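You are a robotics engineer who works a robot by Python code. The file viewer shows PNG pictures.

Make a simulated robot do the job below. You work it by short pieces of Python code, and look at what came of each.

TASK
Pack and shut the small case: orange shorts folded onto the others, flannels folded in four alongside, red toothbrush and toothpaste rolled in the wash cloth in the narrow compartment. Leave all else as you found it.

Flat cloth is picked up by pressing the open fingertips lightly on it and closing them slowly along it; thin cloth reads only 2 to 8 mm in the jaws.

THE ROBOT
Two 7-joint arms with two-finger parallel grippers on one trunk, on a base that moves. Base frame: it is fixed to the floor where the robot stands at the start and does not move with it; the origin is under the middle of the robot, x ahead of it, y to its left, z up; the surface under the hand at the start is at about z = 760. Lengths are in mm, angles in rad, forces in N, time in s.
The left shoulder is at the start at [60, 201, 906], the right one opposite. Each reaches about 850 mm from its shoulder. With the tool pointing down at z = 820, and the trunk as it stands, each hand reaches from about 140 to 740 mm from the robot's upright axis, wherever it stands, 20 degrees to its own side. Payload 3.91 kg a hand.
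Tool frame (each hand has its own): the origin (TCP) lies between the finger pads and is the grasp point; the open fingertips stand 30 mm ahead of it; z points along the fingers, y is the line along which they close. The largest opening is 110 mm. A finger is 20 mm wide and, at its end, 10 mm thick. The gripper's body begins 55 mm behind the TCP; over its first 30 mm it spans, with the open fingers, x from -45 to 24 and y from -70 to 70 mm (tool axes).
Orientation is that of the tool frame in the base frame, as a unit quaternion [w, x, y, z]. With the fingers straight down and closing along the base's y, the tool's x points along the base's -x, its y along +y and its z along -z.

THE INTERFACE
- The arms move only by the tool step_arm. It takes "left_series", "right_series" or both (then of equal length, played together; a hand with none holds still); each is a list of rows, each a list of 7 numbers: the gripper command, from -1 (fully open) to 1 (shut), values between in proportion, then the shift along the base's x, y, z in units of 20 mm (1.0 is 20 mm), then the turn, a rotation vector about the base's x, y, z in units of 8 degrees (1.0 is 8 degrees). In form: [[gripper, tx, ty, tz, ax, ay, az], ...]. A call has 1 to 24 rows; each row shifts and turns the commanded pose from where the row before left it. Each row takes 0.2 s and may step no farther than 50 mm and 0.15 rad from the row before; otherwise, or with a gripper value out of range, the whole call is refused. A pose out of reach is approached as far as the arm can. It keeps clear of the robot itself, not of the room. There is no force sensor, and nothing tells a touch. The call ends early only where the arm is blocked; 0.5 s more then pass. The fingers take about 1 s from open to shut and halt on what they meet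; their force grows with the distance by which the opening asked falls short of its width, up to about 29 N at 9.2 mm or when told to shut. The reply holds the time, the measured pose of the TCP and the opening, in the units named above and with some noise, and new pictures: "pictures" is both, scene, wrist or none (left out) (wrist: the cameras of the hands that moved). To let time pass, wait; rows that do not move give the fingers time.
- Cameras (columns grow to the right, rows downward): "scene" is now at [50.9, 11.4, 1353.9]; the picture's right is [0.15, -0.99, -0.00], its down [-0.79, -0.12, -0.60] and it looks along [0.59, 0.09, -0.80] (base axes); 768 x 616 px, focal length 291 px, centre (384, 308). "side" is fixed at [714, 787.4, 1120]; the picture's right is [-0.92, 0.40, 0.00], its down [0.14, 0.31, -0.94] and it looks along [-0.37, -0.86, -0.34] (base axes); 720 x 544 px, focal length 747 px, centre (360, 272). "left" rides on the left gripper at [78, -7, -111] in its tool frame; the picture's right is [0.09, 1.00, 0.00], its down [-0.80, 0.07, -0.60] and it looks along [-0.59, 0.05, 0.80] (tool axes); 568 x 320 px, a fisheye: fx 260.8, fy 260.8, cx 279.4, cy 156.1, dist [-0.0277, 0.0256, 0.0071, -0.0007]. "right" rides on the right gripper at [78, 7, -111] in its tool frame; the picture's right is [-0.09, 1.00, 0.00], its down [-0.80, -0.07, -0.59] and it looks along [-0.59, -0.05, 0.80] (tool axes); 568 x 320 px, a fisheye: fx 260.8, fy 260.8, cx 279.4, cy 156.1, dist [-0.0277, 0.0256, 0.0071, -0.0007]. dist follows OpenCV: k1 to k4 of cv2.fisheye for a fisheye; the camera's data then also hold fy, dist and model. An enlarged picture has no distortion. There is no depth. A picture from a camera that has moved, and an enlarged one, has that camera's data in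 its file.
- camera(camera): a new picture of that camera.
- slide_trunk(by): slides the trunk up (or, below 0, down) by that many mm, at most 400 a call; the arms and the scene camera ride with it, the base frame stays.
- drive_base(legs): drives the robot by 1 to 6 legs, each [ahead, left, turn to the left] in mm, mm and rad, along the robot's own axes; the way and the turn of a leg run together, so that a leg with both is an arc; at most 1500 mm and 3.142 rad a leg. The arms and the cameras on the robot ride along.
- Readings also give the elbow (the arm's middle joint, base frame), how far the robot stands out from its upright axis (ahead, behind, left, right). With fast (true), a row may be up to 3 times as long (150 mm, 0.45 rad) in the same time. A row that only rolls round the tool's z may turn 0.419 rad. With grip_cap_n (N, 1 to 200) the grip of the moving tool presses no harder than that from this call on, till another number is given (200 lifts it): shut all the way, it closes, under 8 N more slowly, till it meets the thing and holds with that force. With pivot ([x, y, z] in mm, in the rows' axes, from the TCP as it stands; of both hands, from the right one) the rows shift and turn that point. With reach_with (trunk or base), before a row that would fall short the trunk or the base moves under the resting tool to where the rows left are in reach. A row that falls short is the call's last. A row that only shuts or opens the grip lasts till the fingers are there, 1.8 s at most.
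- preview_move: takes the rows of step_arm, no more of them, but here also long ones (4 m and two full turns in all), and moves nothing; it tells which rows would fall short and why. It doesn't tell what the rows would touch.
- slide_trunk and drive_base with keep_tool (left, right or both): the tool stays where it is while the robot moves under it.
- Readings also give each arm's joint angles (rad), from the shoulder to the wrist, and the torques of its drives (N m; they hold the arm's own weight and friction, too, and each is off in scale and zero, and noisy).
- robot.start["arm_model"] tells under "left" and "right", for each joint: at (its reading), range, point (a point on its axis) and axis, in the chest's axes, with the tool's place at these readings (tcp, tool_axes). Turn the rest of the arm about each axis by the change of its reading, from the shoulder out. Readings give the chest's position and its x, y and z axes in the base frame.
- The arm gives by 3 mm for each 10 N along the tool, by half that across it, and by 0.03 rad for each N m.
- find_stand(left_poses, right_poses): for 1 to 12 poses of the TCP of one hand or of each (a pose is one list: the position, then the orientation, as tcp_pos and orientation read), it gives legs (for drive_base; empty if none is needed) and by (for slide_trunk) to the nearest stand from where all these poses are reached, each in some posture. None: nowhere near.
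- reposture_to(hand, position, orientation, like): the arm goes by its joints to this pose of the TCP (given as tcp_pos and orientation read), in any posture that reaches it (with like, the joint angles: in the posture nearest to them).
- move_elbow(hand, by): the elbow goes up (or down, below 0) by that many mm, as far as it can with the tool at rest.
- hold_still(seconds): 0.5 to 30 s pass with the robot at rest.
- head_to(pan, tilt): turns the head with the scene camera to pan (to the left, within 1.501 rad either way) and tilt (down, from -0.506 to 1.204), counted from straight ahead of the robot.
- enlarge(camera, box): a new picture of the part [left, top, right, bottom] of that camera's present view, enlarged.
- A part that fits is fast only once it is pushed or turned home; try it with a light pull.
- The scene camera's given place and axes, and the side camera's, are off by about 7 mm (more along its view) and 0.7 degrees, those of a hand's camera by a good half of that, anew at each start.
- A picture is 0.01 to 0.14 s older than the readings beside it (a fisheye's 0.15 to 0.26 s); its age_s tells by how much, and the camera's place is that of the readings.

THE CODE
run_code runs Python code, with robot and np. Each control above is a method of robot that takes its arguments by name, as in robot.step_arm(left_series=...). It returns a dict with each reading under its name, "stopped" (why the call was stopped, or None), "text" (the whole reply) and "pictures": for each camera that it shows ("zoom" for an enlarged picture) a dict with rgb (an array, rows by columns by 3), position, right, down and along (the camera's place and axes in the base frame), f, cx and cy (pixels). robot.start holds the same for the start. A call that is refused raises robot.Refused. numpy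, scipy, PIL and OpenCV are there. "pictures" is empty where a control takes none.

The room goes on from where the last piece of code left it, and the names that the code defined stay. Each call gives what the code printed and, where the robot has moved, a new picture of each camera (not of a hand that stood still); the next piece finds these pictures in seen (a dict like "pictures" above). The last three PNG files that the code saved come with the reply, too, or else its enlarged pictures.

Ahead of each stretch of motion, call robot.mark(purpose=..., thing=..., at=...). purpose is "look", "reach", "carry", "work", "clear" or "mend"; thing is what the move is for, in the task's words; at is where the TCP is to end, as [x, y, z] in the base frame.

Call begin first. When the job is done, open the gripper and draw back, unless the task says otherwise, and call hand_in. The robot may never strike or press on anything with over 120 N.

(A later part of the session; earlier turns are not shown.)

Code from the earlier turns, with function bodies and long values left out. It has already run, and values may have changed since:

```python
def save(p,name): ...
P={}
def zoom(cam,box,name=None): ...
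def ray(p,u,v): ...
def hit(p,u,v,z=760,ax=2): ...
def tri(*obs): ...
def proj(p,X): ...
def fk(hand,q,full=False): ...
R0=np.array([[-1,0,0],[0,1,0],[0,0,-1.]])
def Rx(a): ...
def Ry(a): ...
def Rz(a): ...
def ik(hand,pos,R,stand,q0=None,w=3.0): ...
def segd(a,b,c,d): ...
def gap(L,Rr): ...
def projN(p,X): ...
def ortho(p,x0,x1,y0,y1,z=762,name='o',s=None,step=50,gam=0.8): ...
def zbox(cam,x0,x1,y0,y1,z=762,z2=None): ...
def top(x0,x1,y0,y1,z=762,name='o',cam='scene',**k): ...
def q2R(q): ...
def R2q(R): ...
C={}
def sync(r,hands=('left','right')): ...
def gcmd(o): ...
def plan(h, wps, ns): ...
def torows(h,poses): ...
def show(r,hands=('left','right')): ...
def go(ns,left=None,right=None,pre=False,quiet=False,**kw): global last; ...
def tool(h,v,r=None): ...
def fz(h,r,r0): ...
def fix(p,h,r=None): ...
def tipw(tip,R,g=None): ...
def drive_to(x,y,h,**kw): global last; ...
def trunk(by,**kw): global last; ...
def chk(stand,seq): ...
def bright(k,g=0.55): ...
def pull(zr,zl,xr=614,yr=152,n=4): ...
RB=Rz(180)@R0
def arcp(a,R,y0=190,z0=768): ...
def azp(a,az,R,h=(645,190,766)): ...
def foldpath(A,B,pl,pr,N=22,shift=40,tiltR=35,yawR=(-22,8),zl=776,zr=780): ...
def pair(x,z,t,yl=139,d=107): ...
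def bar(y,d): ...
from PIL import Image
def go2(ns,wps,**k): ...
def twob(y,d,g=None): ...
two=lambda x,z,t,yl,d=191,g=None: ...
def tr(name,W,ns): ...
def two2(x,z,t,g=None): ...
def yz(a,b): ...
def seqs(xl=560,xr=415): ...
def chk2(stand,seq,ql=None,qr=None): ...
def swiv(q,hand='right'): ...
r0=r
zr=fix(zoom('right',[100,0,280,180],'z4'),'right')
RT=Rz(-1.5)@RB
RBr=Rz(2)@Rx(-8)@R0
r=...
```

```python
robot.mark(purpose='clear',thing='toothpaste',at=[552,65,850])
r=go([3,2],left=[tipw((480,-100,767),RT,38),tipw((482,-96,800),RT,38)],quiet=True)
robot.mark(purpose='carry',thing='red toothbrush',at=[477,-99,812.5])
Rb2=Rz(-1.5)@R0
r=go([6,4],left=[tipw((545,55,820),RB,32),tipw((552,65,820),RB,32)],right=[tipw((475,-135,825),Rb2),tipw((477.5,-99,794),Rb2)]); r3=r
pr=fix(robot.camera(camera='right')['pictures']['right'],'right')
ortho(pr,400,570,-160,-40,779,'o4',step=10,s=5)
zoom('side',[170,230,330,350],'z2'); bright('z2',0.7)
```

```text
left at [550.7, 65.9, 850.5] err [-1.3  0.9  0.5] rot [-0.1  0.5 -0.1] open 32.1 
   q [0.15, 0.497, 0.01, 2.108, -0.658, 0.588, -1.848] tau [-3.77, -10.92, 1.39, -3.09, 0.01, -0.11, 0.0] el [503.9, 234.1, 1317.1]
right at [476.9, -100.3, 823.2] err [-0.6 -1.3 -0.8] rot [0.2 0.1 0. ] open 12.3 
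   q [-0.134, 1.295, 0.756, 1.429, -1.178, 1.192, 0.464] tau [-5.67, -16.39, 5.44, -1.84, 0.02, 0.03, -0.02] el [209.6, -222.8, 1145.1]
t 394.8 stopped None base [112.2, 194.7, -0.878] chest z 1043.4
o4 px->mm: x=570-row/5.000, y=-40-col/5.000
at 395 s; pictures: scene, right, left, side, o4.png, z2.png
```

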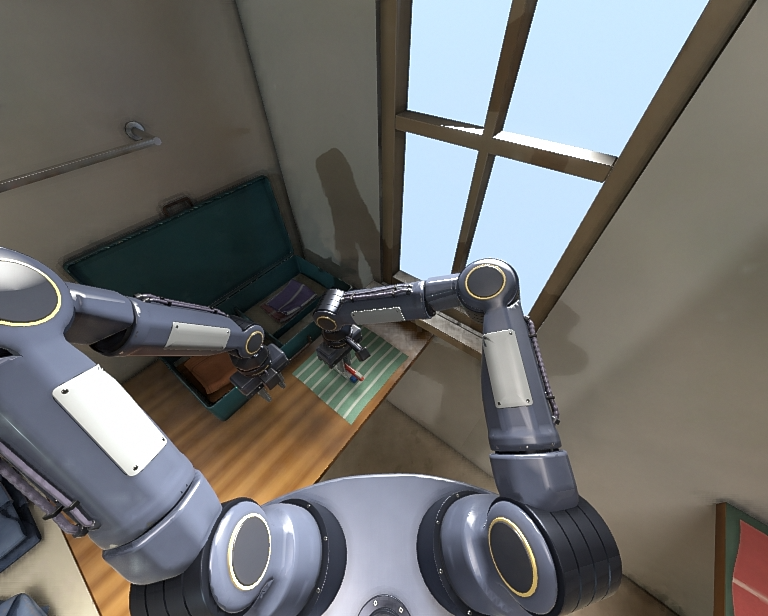

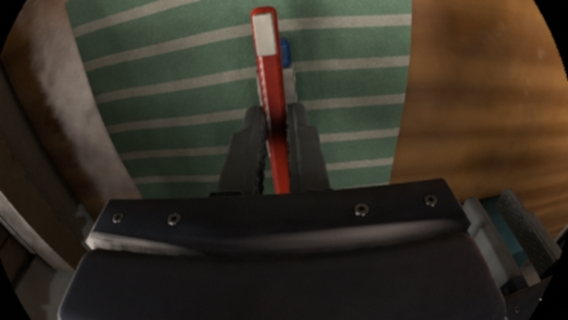

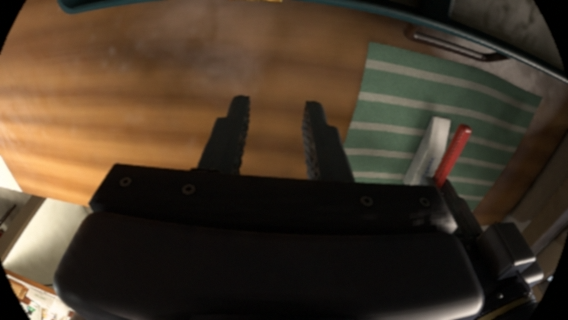

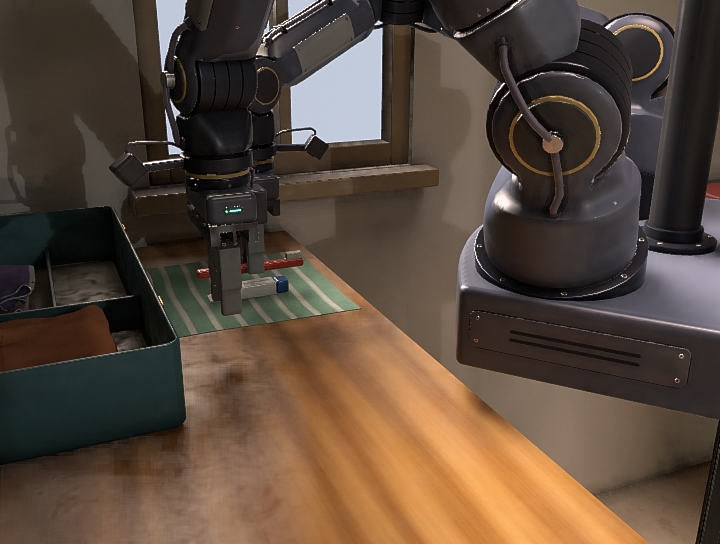

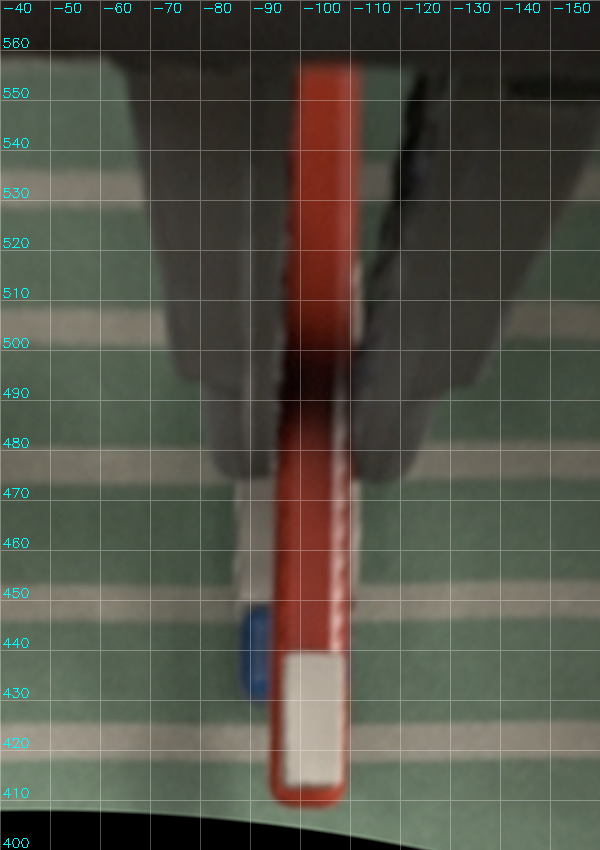

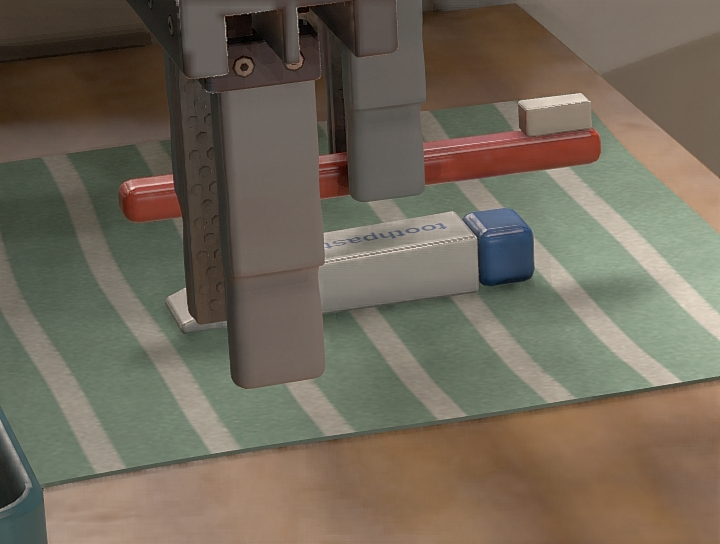

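```python
r=go([4],right=[tipw((478,-97,782.6),Rb2)]); print(fz('right',r,r3))
robot.mark(purpose='clear',thing='red toothbrush',at=[478,-97,845])
r=go([3,3],right=[tipw((478,-97,783.3),Rb2,28),tipw((474,-94,818),Rb2,32)],quiet=True)
robot.mark(purpose='reach',thing='wash cloth',at=[405,-6,790])
r=go([5,2],left=[tipw((553,10,805),RB,32),tipw((553,-8,785),RB,32)],right=[tipw((410,-25,812),R0,32),tipw((406,-4,785),R0,32)],grip_cap_n=200); r4=r
pl=fix(robot.camera(camera='left')['pictures']['left'],'left'); pr=fix(robot.camera(camera='right')['pictures']['right'],'right')
ortho(pl,480,620,-140,50,761,'o3',step=10,s=5); ortho(pr,345,485,-140,50,761,'o4',step=10,s=5)
zoom('side',[170,230,370,380],'z2'); bright('z2',0.7)
```

```text
right at [477.0, -99.0, 811.9] err [-1.  -2.  -0.7] rot [0.1 0.2 0. ] open 12.3 
   q [-0.138, 1.316, 0.738, 1.428, -1.19, 1.171, 0.473] tau [-5.8, -15.77, 5.36, -2.11, 0.0, -0.04, -0.02] el [214.2, -223.0, 1141.2]
t 396.0 stopped None base [112.2, 194.7, -0.878] chest z 1043.4
[ 0.7  1.2 -1.6]
left at [552.0, -7.0, 814.2] err [-1.   1.  -0.8] rot [-0.1  0.5 -0.2] open 32.1 
   q [0.047, 0.723, 0.014, 1.916, -0.665, 0.595, -1.733] tau [-4.27, -12.91, 1.57, -2.91, -0.1, -0.18, 0.0] el [526.6, 169.0, 1280.1]
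right at [404.8, -5.3, 815.6] err [-1.2 -1.3  0.6] rot [ 0.   0.2 -0.3] open 31.9 
   q [-0.218, 1.23, 0.735, 1.794, -1.241, 1.063, 0.829] tau [-4.25, -14.45, 5.31, -1.29, 0.06, 0.03, -0.09] el [218.2, -202.3, 1175.6]
t 400.6 stopped None base [112.2, 194.7, -0.878] chest z 1043.6
o3 px->mm: x=620-row/5.000, y=50-col/5.000
o4 px->mm: x=485-row/5.000, y=50-col/5.000
at 401 s; pictures: scene, right, left, side, o3.png, o4.png, z2.png
```

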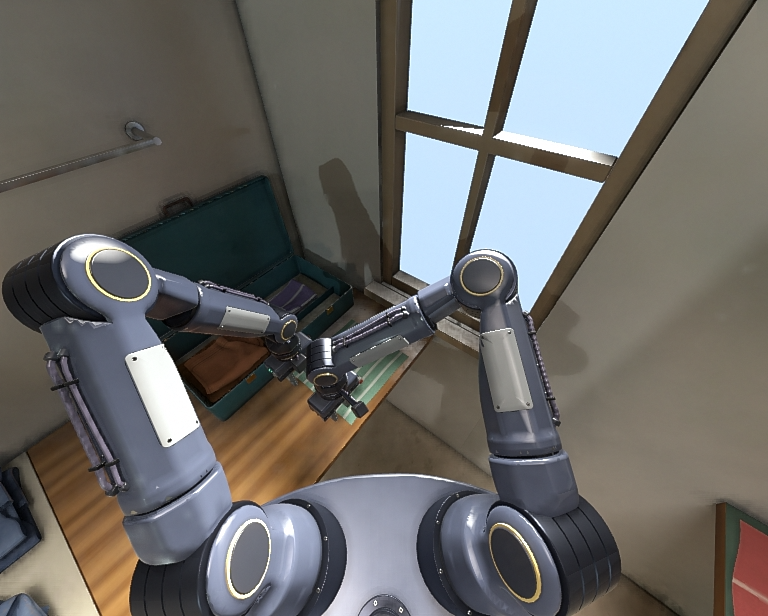

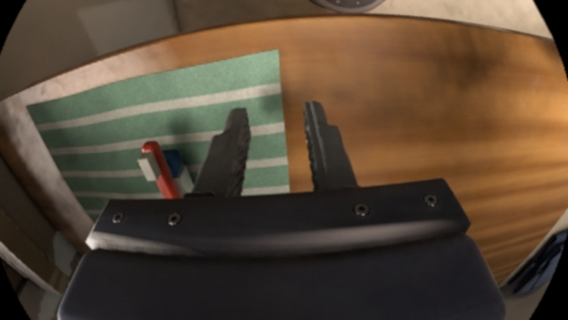

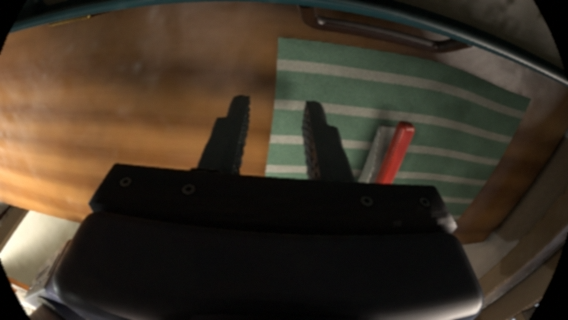

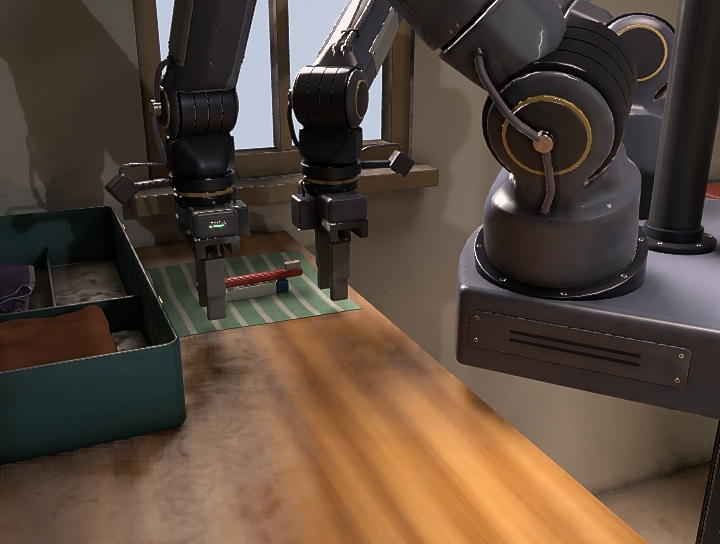

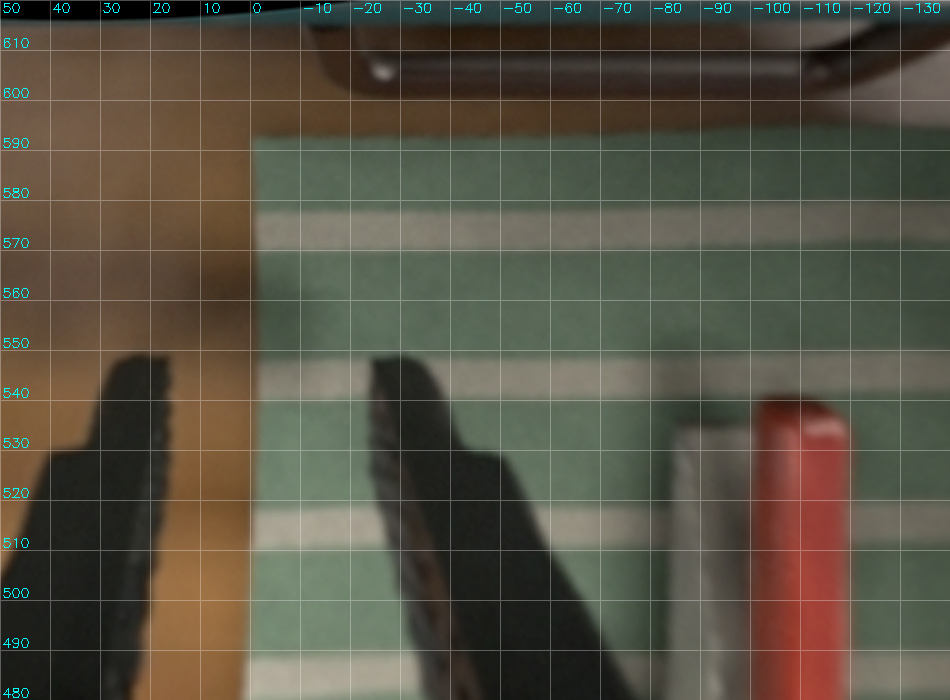

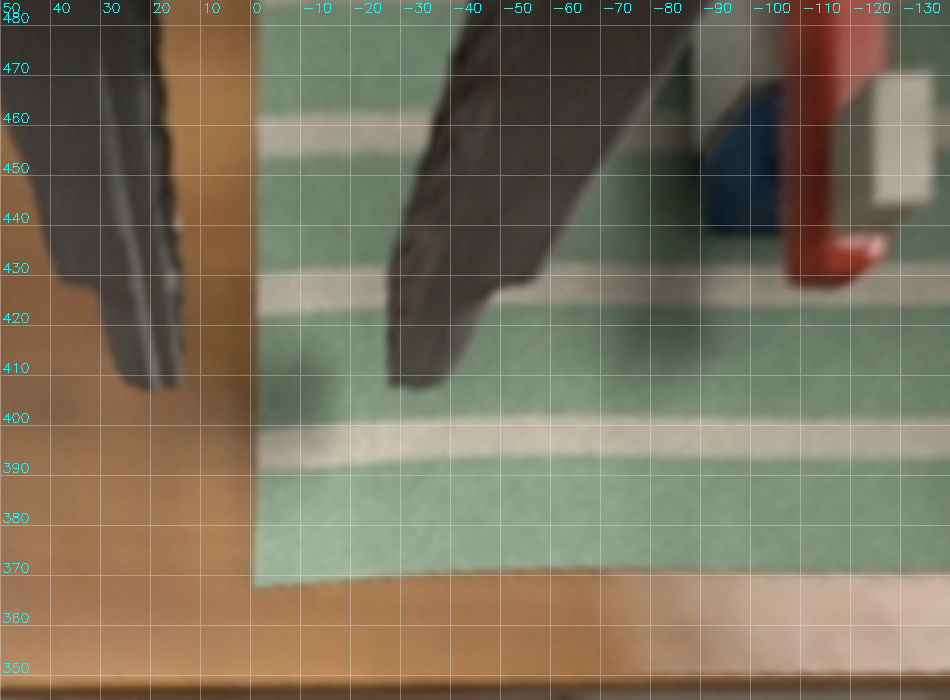

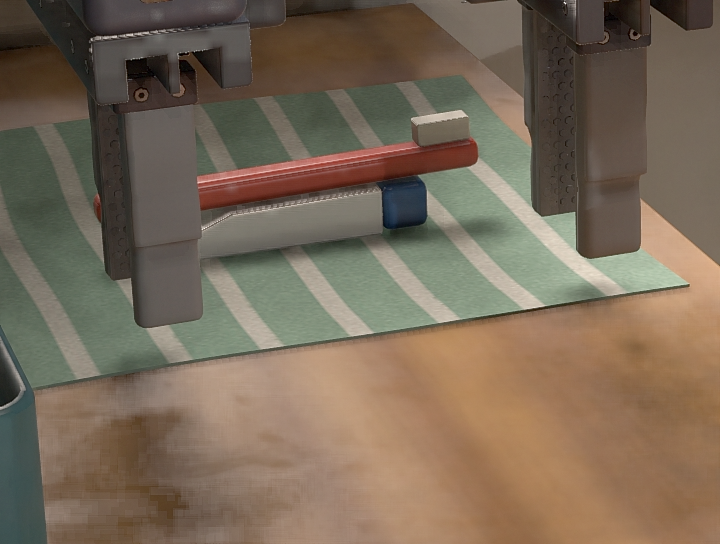

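```python
yL=-5.5-4-12.5; yR=-1.5-4-12.5
r=go([2,2],left=[tipw((553,yL-1,768),RB,25),tipw((553,yL-1,760.0),RB,25)],right=[tipw((404,yR+1.3,767),R0,25),tipw((404,yR+1.3,758.7),R0,25)]); r5=r
print(fz('left',r,r4),fz('right',r,r4))
zoom('left',[200,40,360,170],'z2'); zoom('right',[200,40,360,170],'z3')
Image.fromarray(np.hstack([P['z2']['rgb'],P['z3']['rgb']])).save('z2.png'); import os; os.remove('z3.png')
```

```text
left at [551.0, -23.2, 791.4] err [-2.  -0.2  1.4] rot [ 0.   0.1 -0.1] open 25.0 
   q [0.026, 0.81, -0.003, 1.864, -0.682, 0.565, -1.698] tau [-4.16, -10.99, 0.66, -2.91, -0.14, -0.22, -0.02] el [531.6, 144.5, 1259.5]
right at [403.5, -18.2, 792.5] err [-0.5 -1.5  3.8] rot [0.  0.2 0.1] open 25.3 
   q [-0.185, 1.271, 0.702, 1.787, -1.295, 1.031, 0.815] tau [-4.99, -11.23, 3.48, -1.35, 0.01, -0.34, -0.07] el [217.9, -211.8, 1158.6]
t 401.7 stopped None base [112.2, 194.7, -0.878] chest z 1044.6
[ 1.4 -0.1 -5.9] [  0.3   3.6 -10.1]
at 402 s; pictures: scene, right, left, side, z2.png
```

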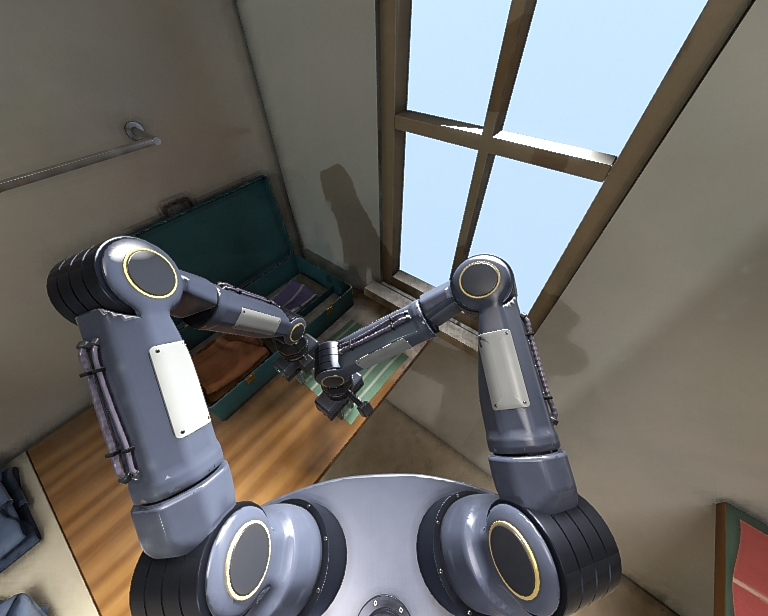

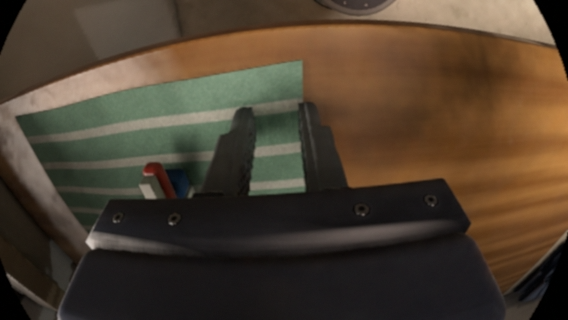

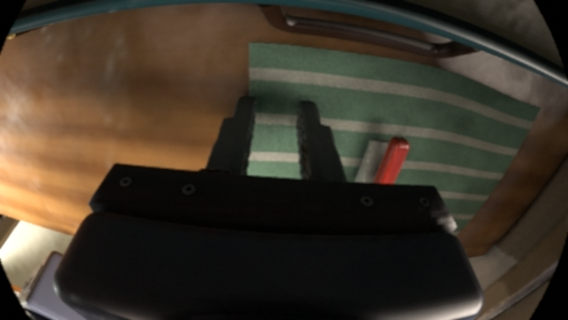

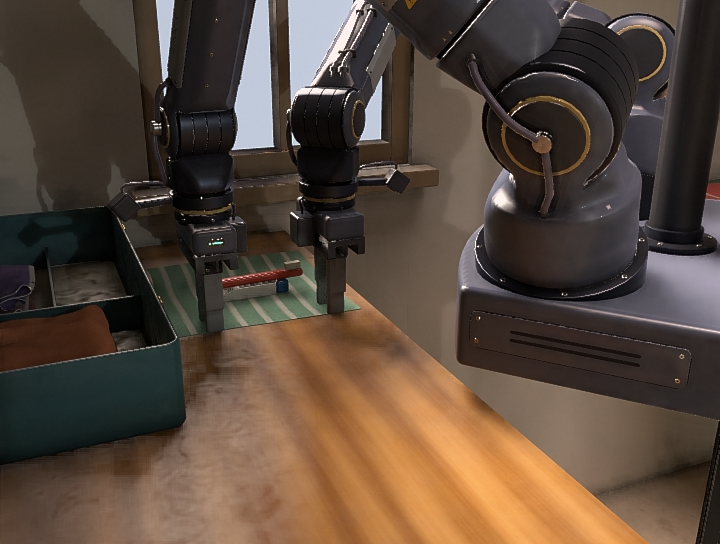

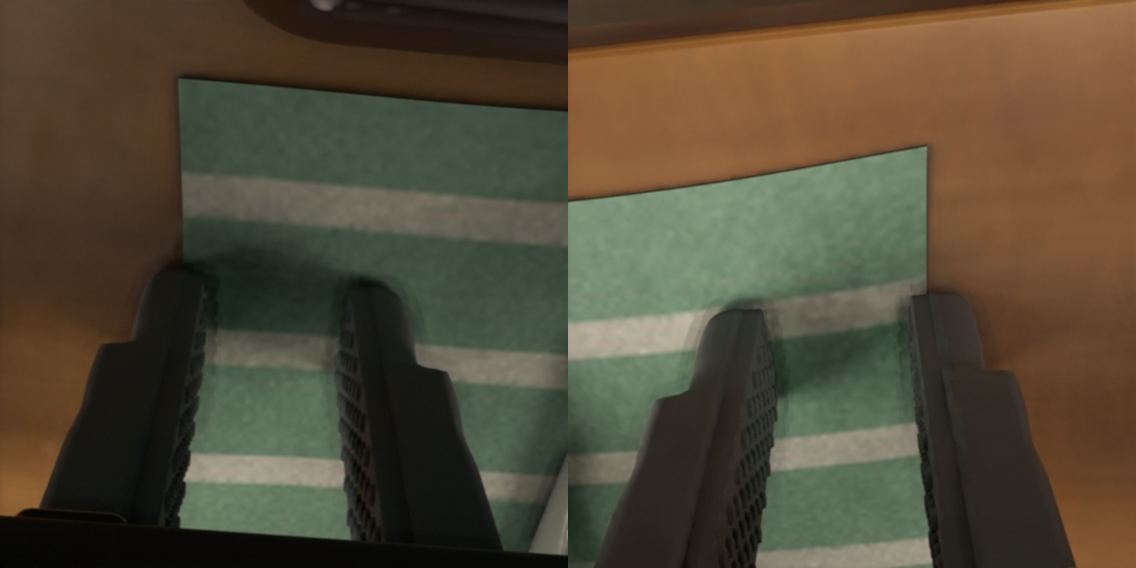

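```python
robot.mark(purpose='work',thing='wash cloth',at=[404,-107,834])
pL=C['left'][0].copy(); pR=C['right'][0].copy()
r=go([8,1],left=[(pL+[0,-11,0],None,0),(None,None,0)],right=[(pR+[0,-11,0.9],None,0),(None,None,0)]); r6=r
r=go([2,2],left=[tipw((553,-37,772),RB),tipw((553,-44,785),Rx(3)@RB)],right=[tipw((404,-31,771),R0),tipw((404,-40,786),Rx(3)@R0)])
zoom('side',[170,230,370,380],'z2'); bright('z2',0.7)
```

```text
left at [551.7, -34.0, 791.6] err [-1.3  0.   1.6] rot [ 0.1 -0.   0. ] open 0.1 
   q [0.012, 0.827, 0.003, 1.831, -0.675, 0.586, -1.689] tau [-4.12, -11.95, 1.5, -3.01, -0.07, -0.34, -0.06] el [529.6, 137.5, 1259.1]
right at [403.7, -28.6, 791.7] err [-0.3 -0.9  2.1] rot [0.2 0.2 0.2] open 1.8 
   q [-0.164, 1.262, 0.698, 1.778, -1.286, 1.03, 0.775] tau [-3.92, -12.99, 3.67, -1.39, -0.04, 0.18, -0.01] el [211.3, -217.4, 1158.7]
t 409.4 stopped None base [112.2, 194.7, -0.878] chest z 1044.3
left at [550.5, -45.3, 815.8] err [-2.5  0.3  0.8] rot [-0.1  0.2 -0.1] open 0.1 
   q [-0.012, 0.806, 0.037, 1.772, -0.634, 0.726, -1.709] tau [-5.1, -14.04, 2.09, -3.9, 0.05, 0.06, -0.07] el [523.0, 139.7, 1261.4]
right at [402.0, -42.1, 816.2] err [-2.  -0.5  0.2] rot [-0.3  0.1  0.2] open 1.8 
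   q [-0.103, 1.201, 0.749, 1.784, -1.208, 1.051, 0.682] tau [-5.32, -13.58, 4.92, -1.79, 0.08, 0.12, 0.02] el [193.6, -229.8, 1173.1]
t 410.7 stopped None base [112.2, 194.7, -0.878] chest z 1043.3
at 411 s; pictures: scene, right, left, side, z2.png
```

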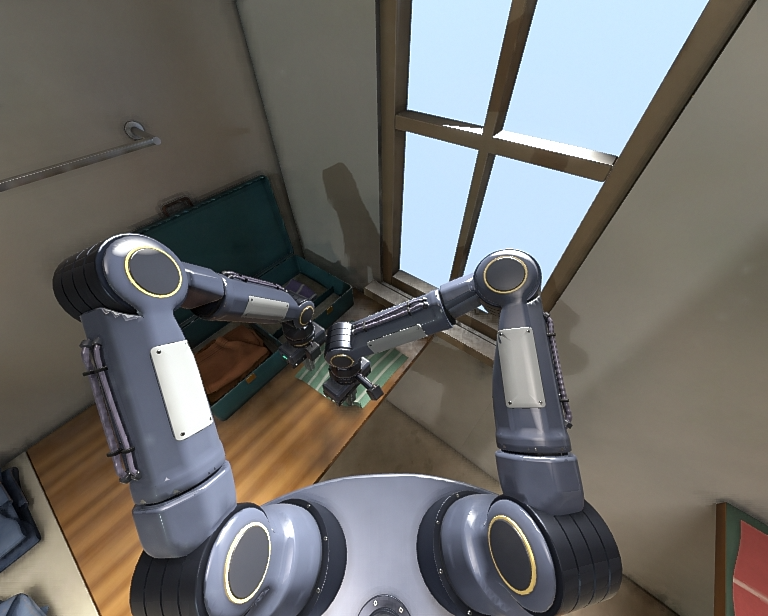

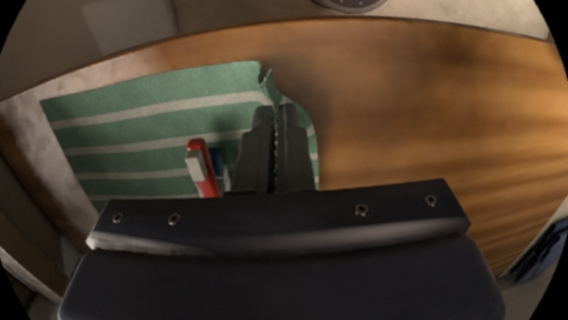

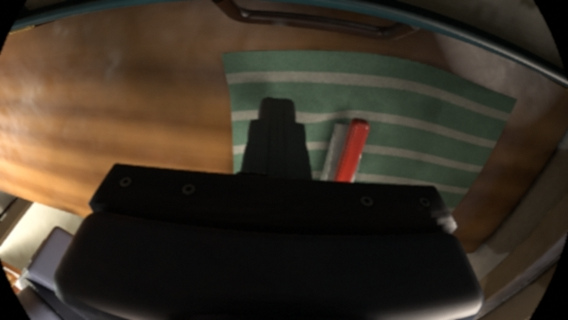

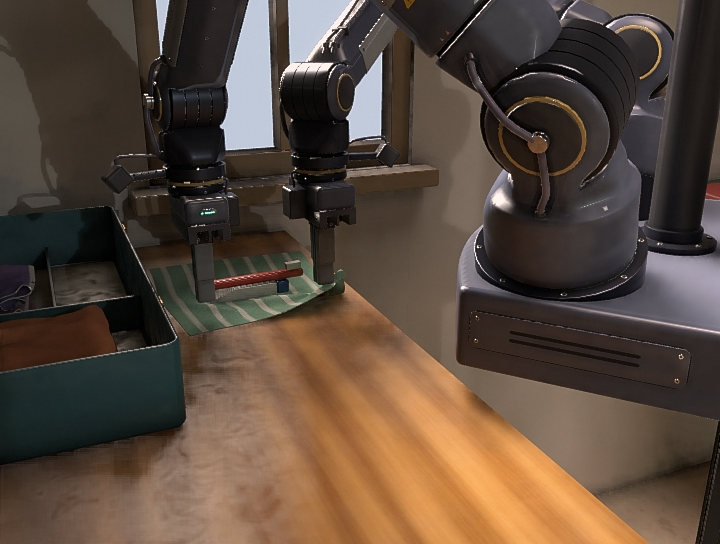

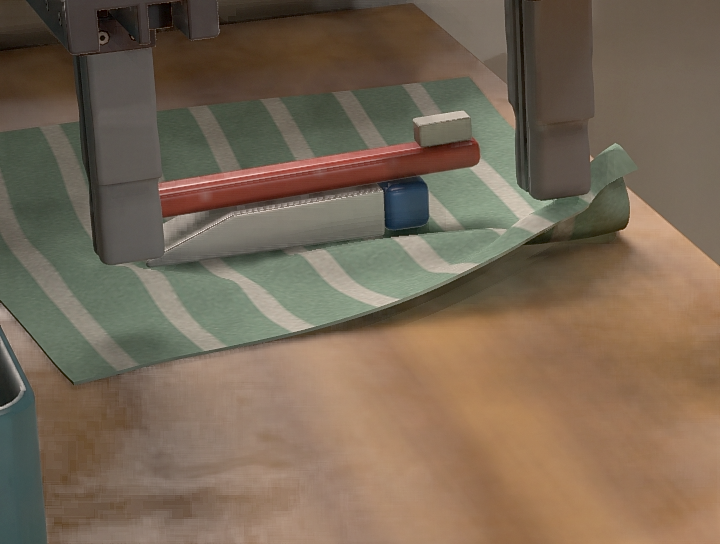

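```python
pl=fix(robot.camera(camera='left')['pictures']['left'],'left')
ortho(pl,480,620,-140,50,761,'o3',step=10,s=5)
zoom('right',[200,30,360,160],'z3')
```

```text
o3 px->mm: x=620-row/5.000, y=50-col/5.000
at 411 s; pictures: o3.png, z3.png
```

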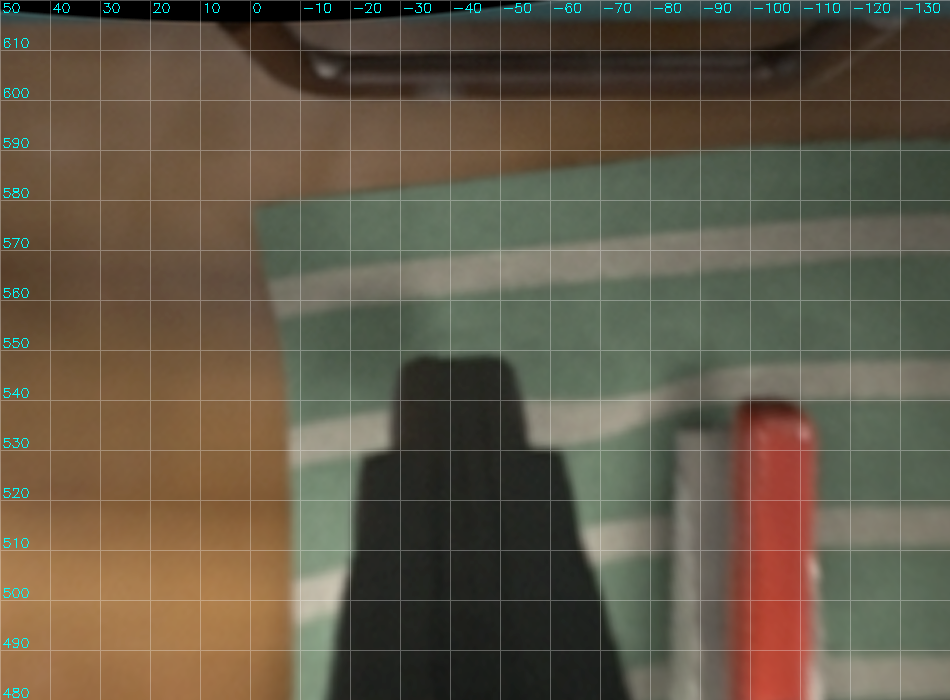

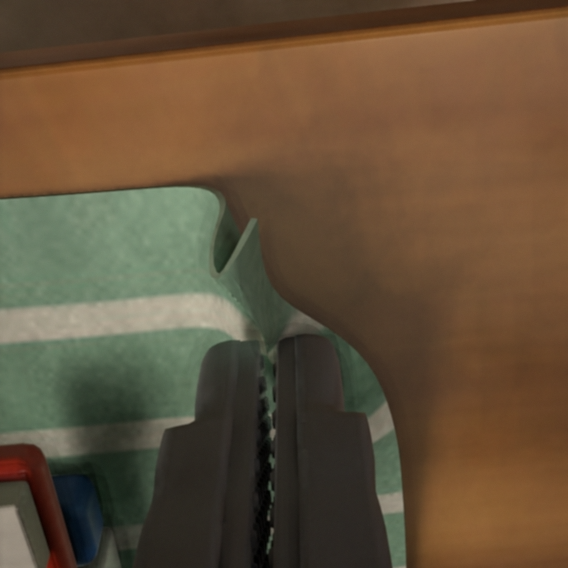

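```python
robot.mark(purpose='mend',thing='wash cloth',at=[543,-31,789])
r=go([3,2],left=[tipw((544.5,-31,772),RB,32),tipw((544.5,-31,758.6),RB,32)]); r5=r
print(fz('left',r,r4))
zoom('left',[200,40,360,170],'z2'); bright('z2',0.7)
```

```text
left at [542.3, -30.4, 790.5] err [-2.2  0.6  1.9] rot [ 0.   0.2 -0.2] open 32.1 
   q [0.003, 0.822, 0.002, 1.861, -0.686, 0.569, -1.667] tau [-3.42, -10.8, 1.05, -3.25, -0.11, -0.36, -0.1] el [528.7, 140.4, 1261.5]
t 412.0 stopped None base [112.2, 194.7, -0.878] chest z 1044.3
[ 2.5 -0.1 -7.3]
at 412 s; pictures: scene, left, side, z2.png
```

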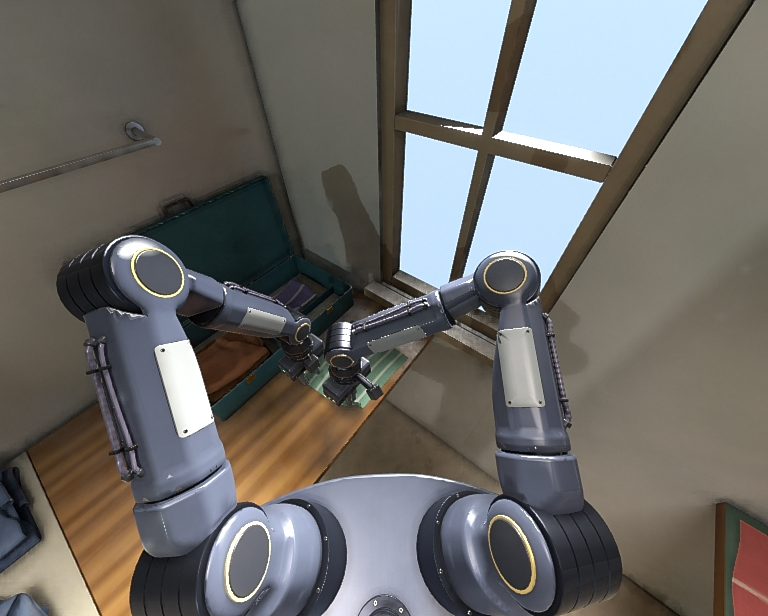

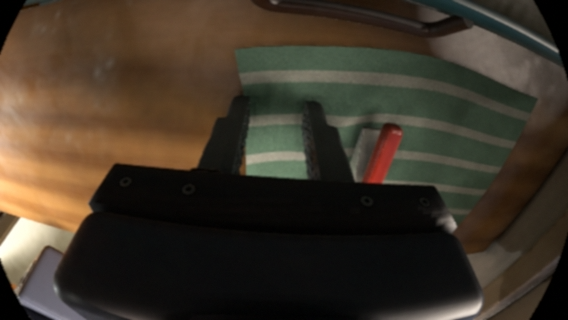

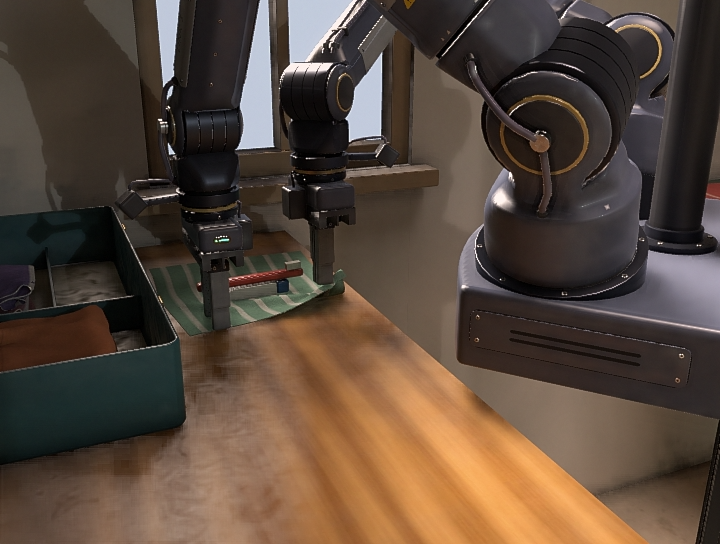

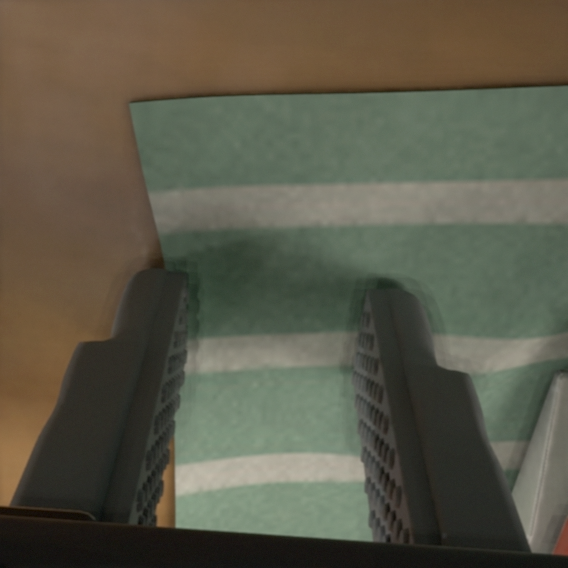

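```python
pL=C['left'][0].copy()
r=go([6],left=[(pL+[0,-3,-0.6],None,15)]); print(fz('left',r,r4))
zoom('left',[200,40,360,170],'z2'); bright('z2',0.7)
```

```text
left at [542.6, -33.0, 791.9] err [-1.9  1.   3.9] rot [ 0.3 -0.   0.1] open 13.4 
   q [-0.007, 0.829, -0.002, 1.85, -0.686, 0.578, -1.655] tau [-4.31, -8.93, 1.02, -2.36, 0.05, -0.55, -0.04] el [524.5, 135.6, 1259.6]
t 424.1 stopped None base [112.2, 194.7, -0.878] chest z 1044.1
[  1.9  -2.2 -11. ]
at 424 s; pictures: scene, left, side, z2.png
```

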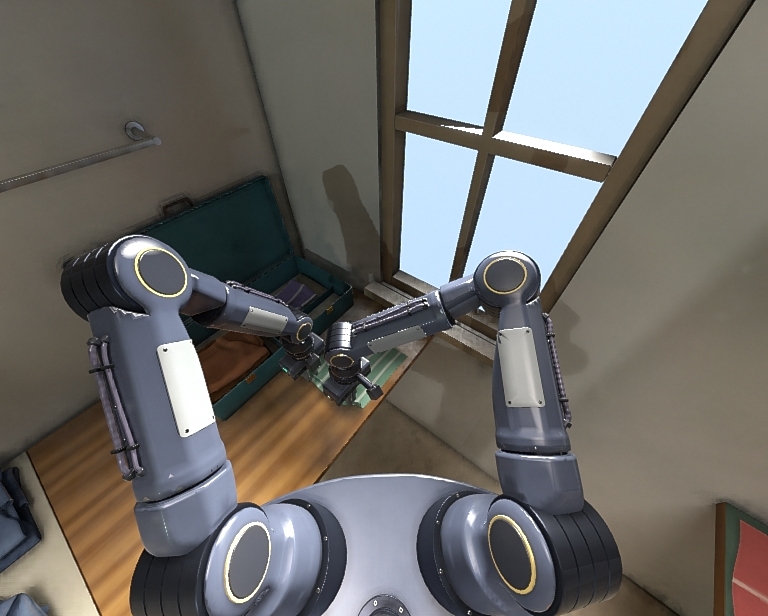

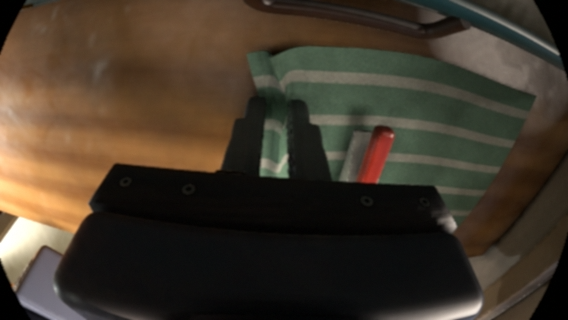

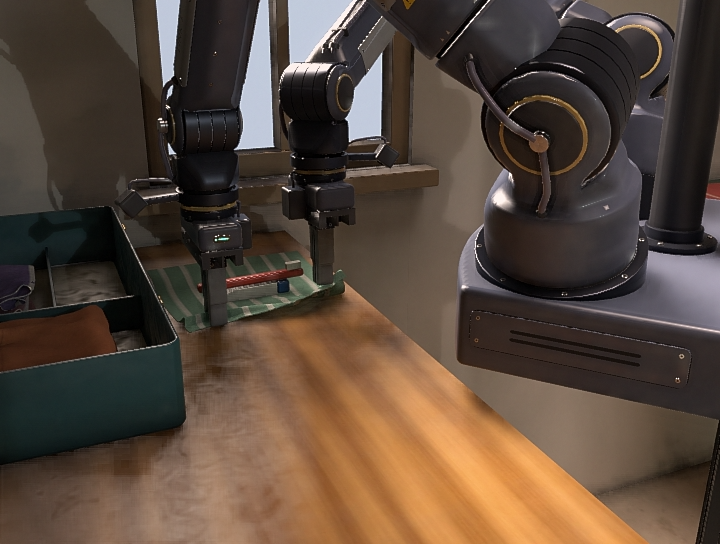

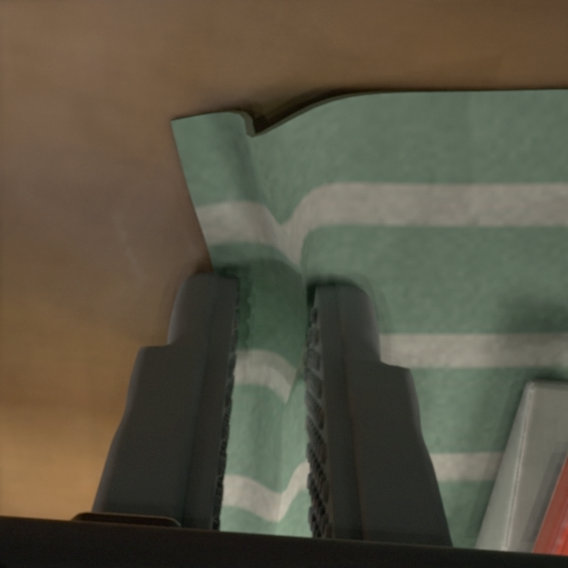

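```python
pL=C['left'][0].copy()
r=go([2,1],left=[(pL+[0,-3,0.8],None,0),(None,None,0)]); 
if r['left_opening']>1.0:
    robot.mark(purpose='work',thing='wash cloth',at=[404,-107,834])
    r=go([2,2],left=[tipw((547,-39,772),RB),tipw((552,-45,786),Rx(3)@RB)])
zoom('side',[170,230,370,380],'z2'); bright('z2',0.7)
pl=fix(robot.camera(camera='left')['pictures']['left'],'left'); pr=fix(robot.camera(camera='right')['pictures']['right'],'right')
ortho(pl,480,620,-140,50,761,'o3',step=10,s=5); ortho(pr,345,485,-140,50,761,'o4',step=10,s=5)
```

```text
left at [544.0, -36.1, 791.8] err [-0.5  0.9  3. ] rot [0.1 0.3 0.3] open 4.1 
   q [-0.002, 0.833, 0.007, 1.84, -0.679, 0.585, -1.663] tau [-4.24, -11.0, 1.58, -2.83, -0.02, -0.61, -0.07] el [527.8, 135.3, 1258.4]
t 429.6 stopped None base [112.2, 194.7, -0.878] chest z 1044.1
left at [550.9, -46.5, 815.9] err [-1.1  0.1 -0.1] rot [0.2 0.2 0.2] open 2.4 
   q [-0.012, 0.81, 0.042, 1.765, -0.635, 0.735, -1.7] tau [-4.17, -13.57, 1.93, -4.33, -0.07, 0.02, -0.08] el [520.7, 140.6, 1265.9]
t 431.5 stopped None base [112.2, 194.7, -0.878] chest z 1044.6
o3 px->mm: x=620-row/5.000, y=50-col/5.000
o4 px->mm: x=485-row/5.000, y=50-col/5.000
at 432 s; pictures: scene, left, side, z2.png, o3.png, o4.png
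```

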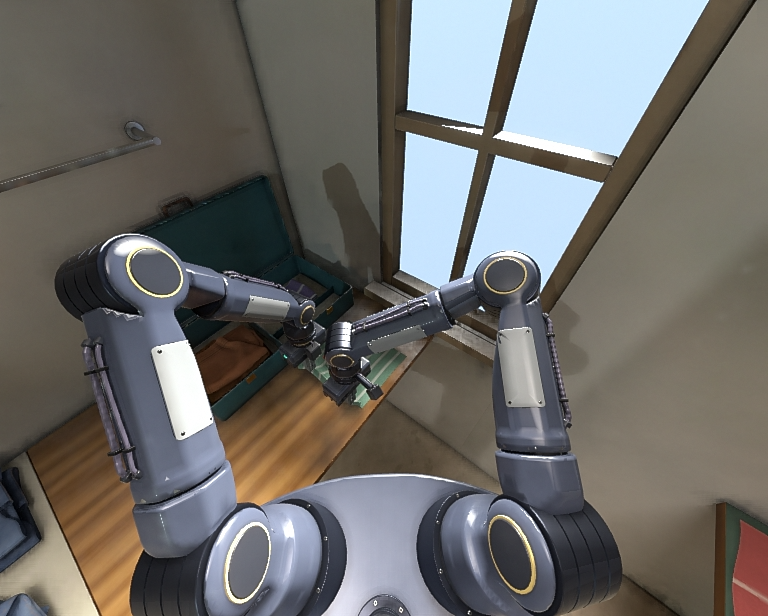

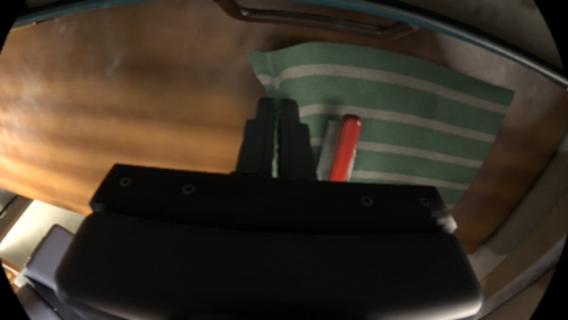

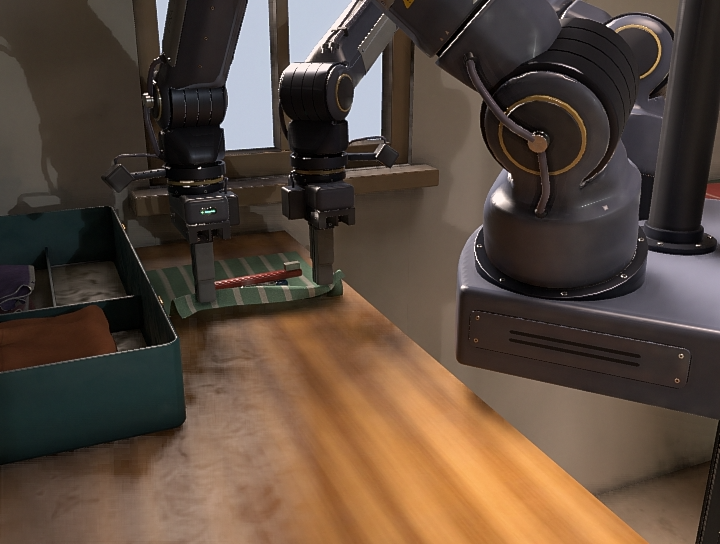

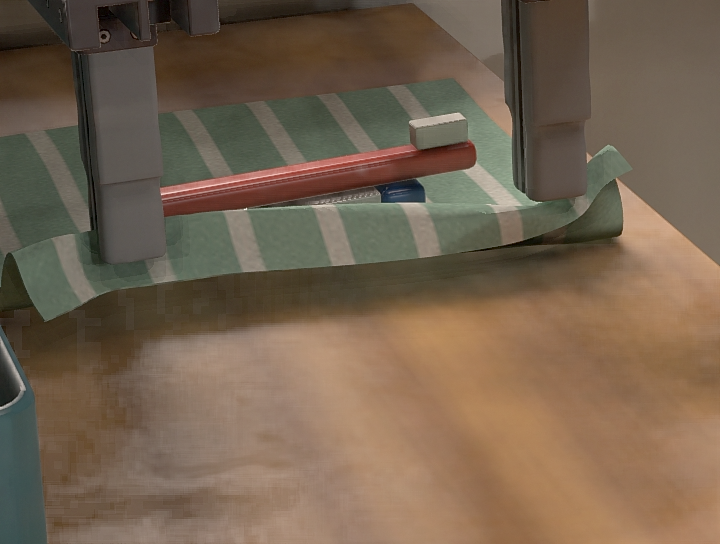

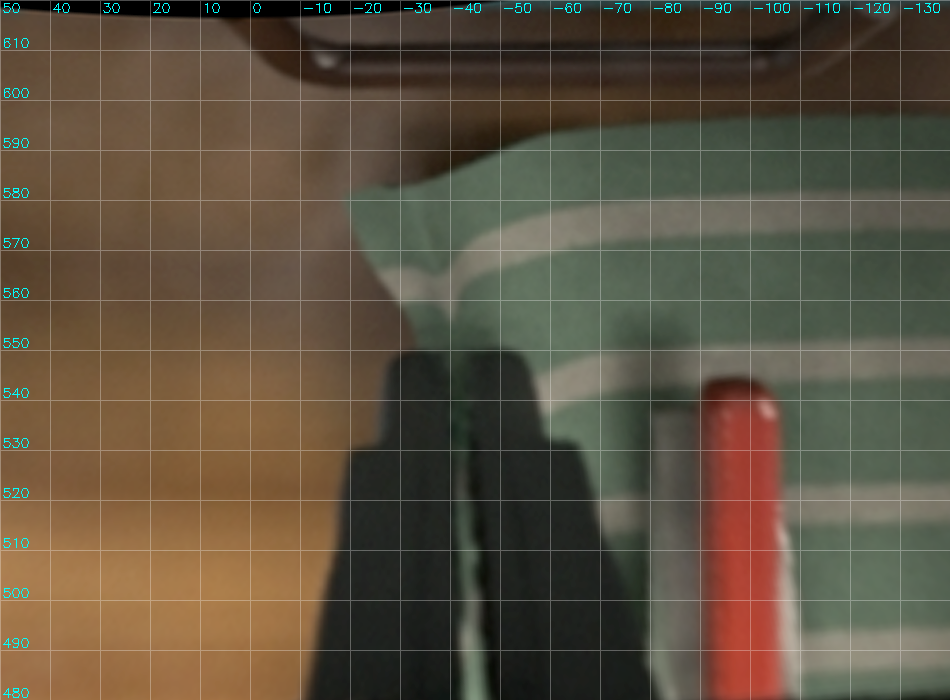

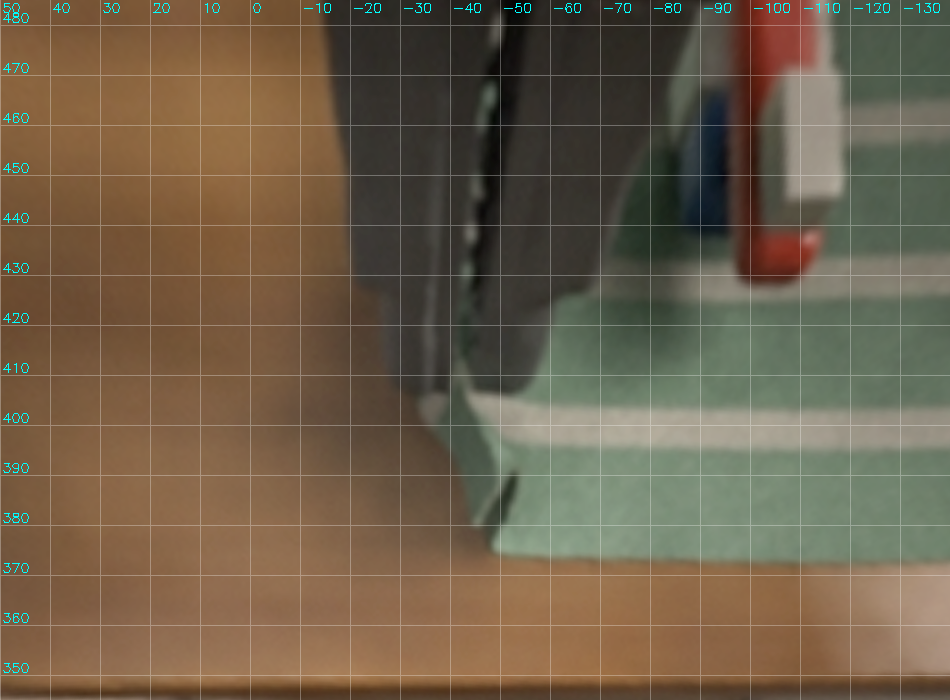

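```python
def pr2(yl,zl,yr,zr,t,g=None,xl=552,xr=404): return tipw((xl,yl,zl),Rx(t)@RB,g),tipw((xr,yr,zr),Rx(t)@R0,g)
W=[pr2(-61,801,-58,805,8),pr2(-84,807,-84,812,14),pr2(-99,803,-99,808,20),pr2(-107,796,-108,803,25)]
W2=[pr2(-121,791,-122,797,25,30),pr2(-138,787,-140,790,25,32),pr2(-152,781,-154,782,22,32),pr2(-175,800,-177,800,12,32)]
go2([2,2,2,2,3,2,2,2],W+W2,pre=True)
r=go2([2,2,2,2],W); print(r['stands out'])
zoom('side',[170,230,370,380],'z2'); bright('z2',0.7)
```

```text
left max step 17.4 mm 0.087 rad
right max step 17.0 mm 0.087 rad
every row is in reach
left at [549.7, -119.6, 822.4] err [-2.3  0.1 -0.8] rot [-0.  -0.   0.2] open 2.4 
   q [-0.178, 1.141, 0.035, 1.187, -0.555, 1.365, -1.73] tau [-6.04, -17.24, 1.34, -4.7, -0.17, 0.38, -0.04] el [501.6, 43.4, 1196.1]
right at [404.5, -122.4, 830.5] err [ 0.5 -1.7  0.3] rot [ 0.1 -0.2  0.2] open 1.6 
   q [0.258, 1.285, 0.935, 1.56, -0.93, 1.187, 0.141] tau [-5.74, -14.36, 5.99, -0.85, 0.47, -0.04, 0.07] el [114.7, -292.4, 1109.9]
t 434.3 stopped None base [112.2, 194.7, -0.878] chest z 1043.6
[647.0, 287.0, 287.0, 386.0]
at 434 s; pictures: scene, right, left, side, z2.png
```

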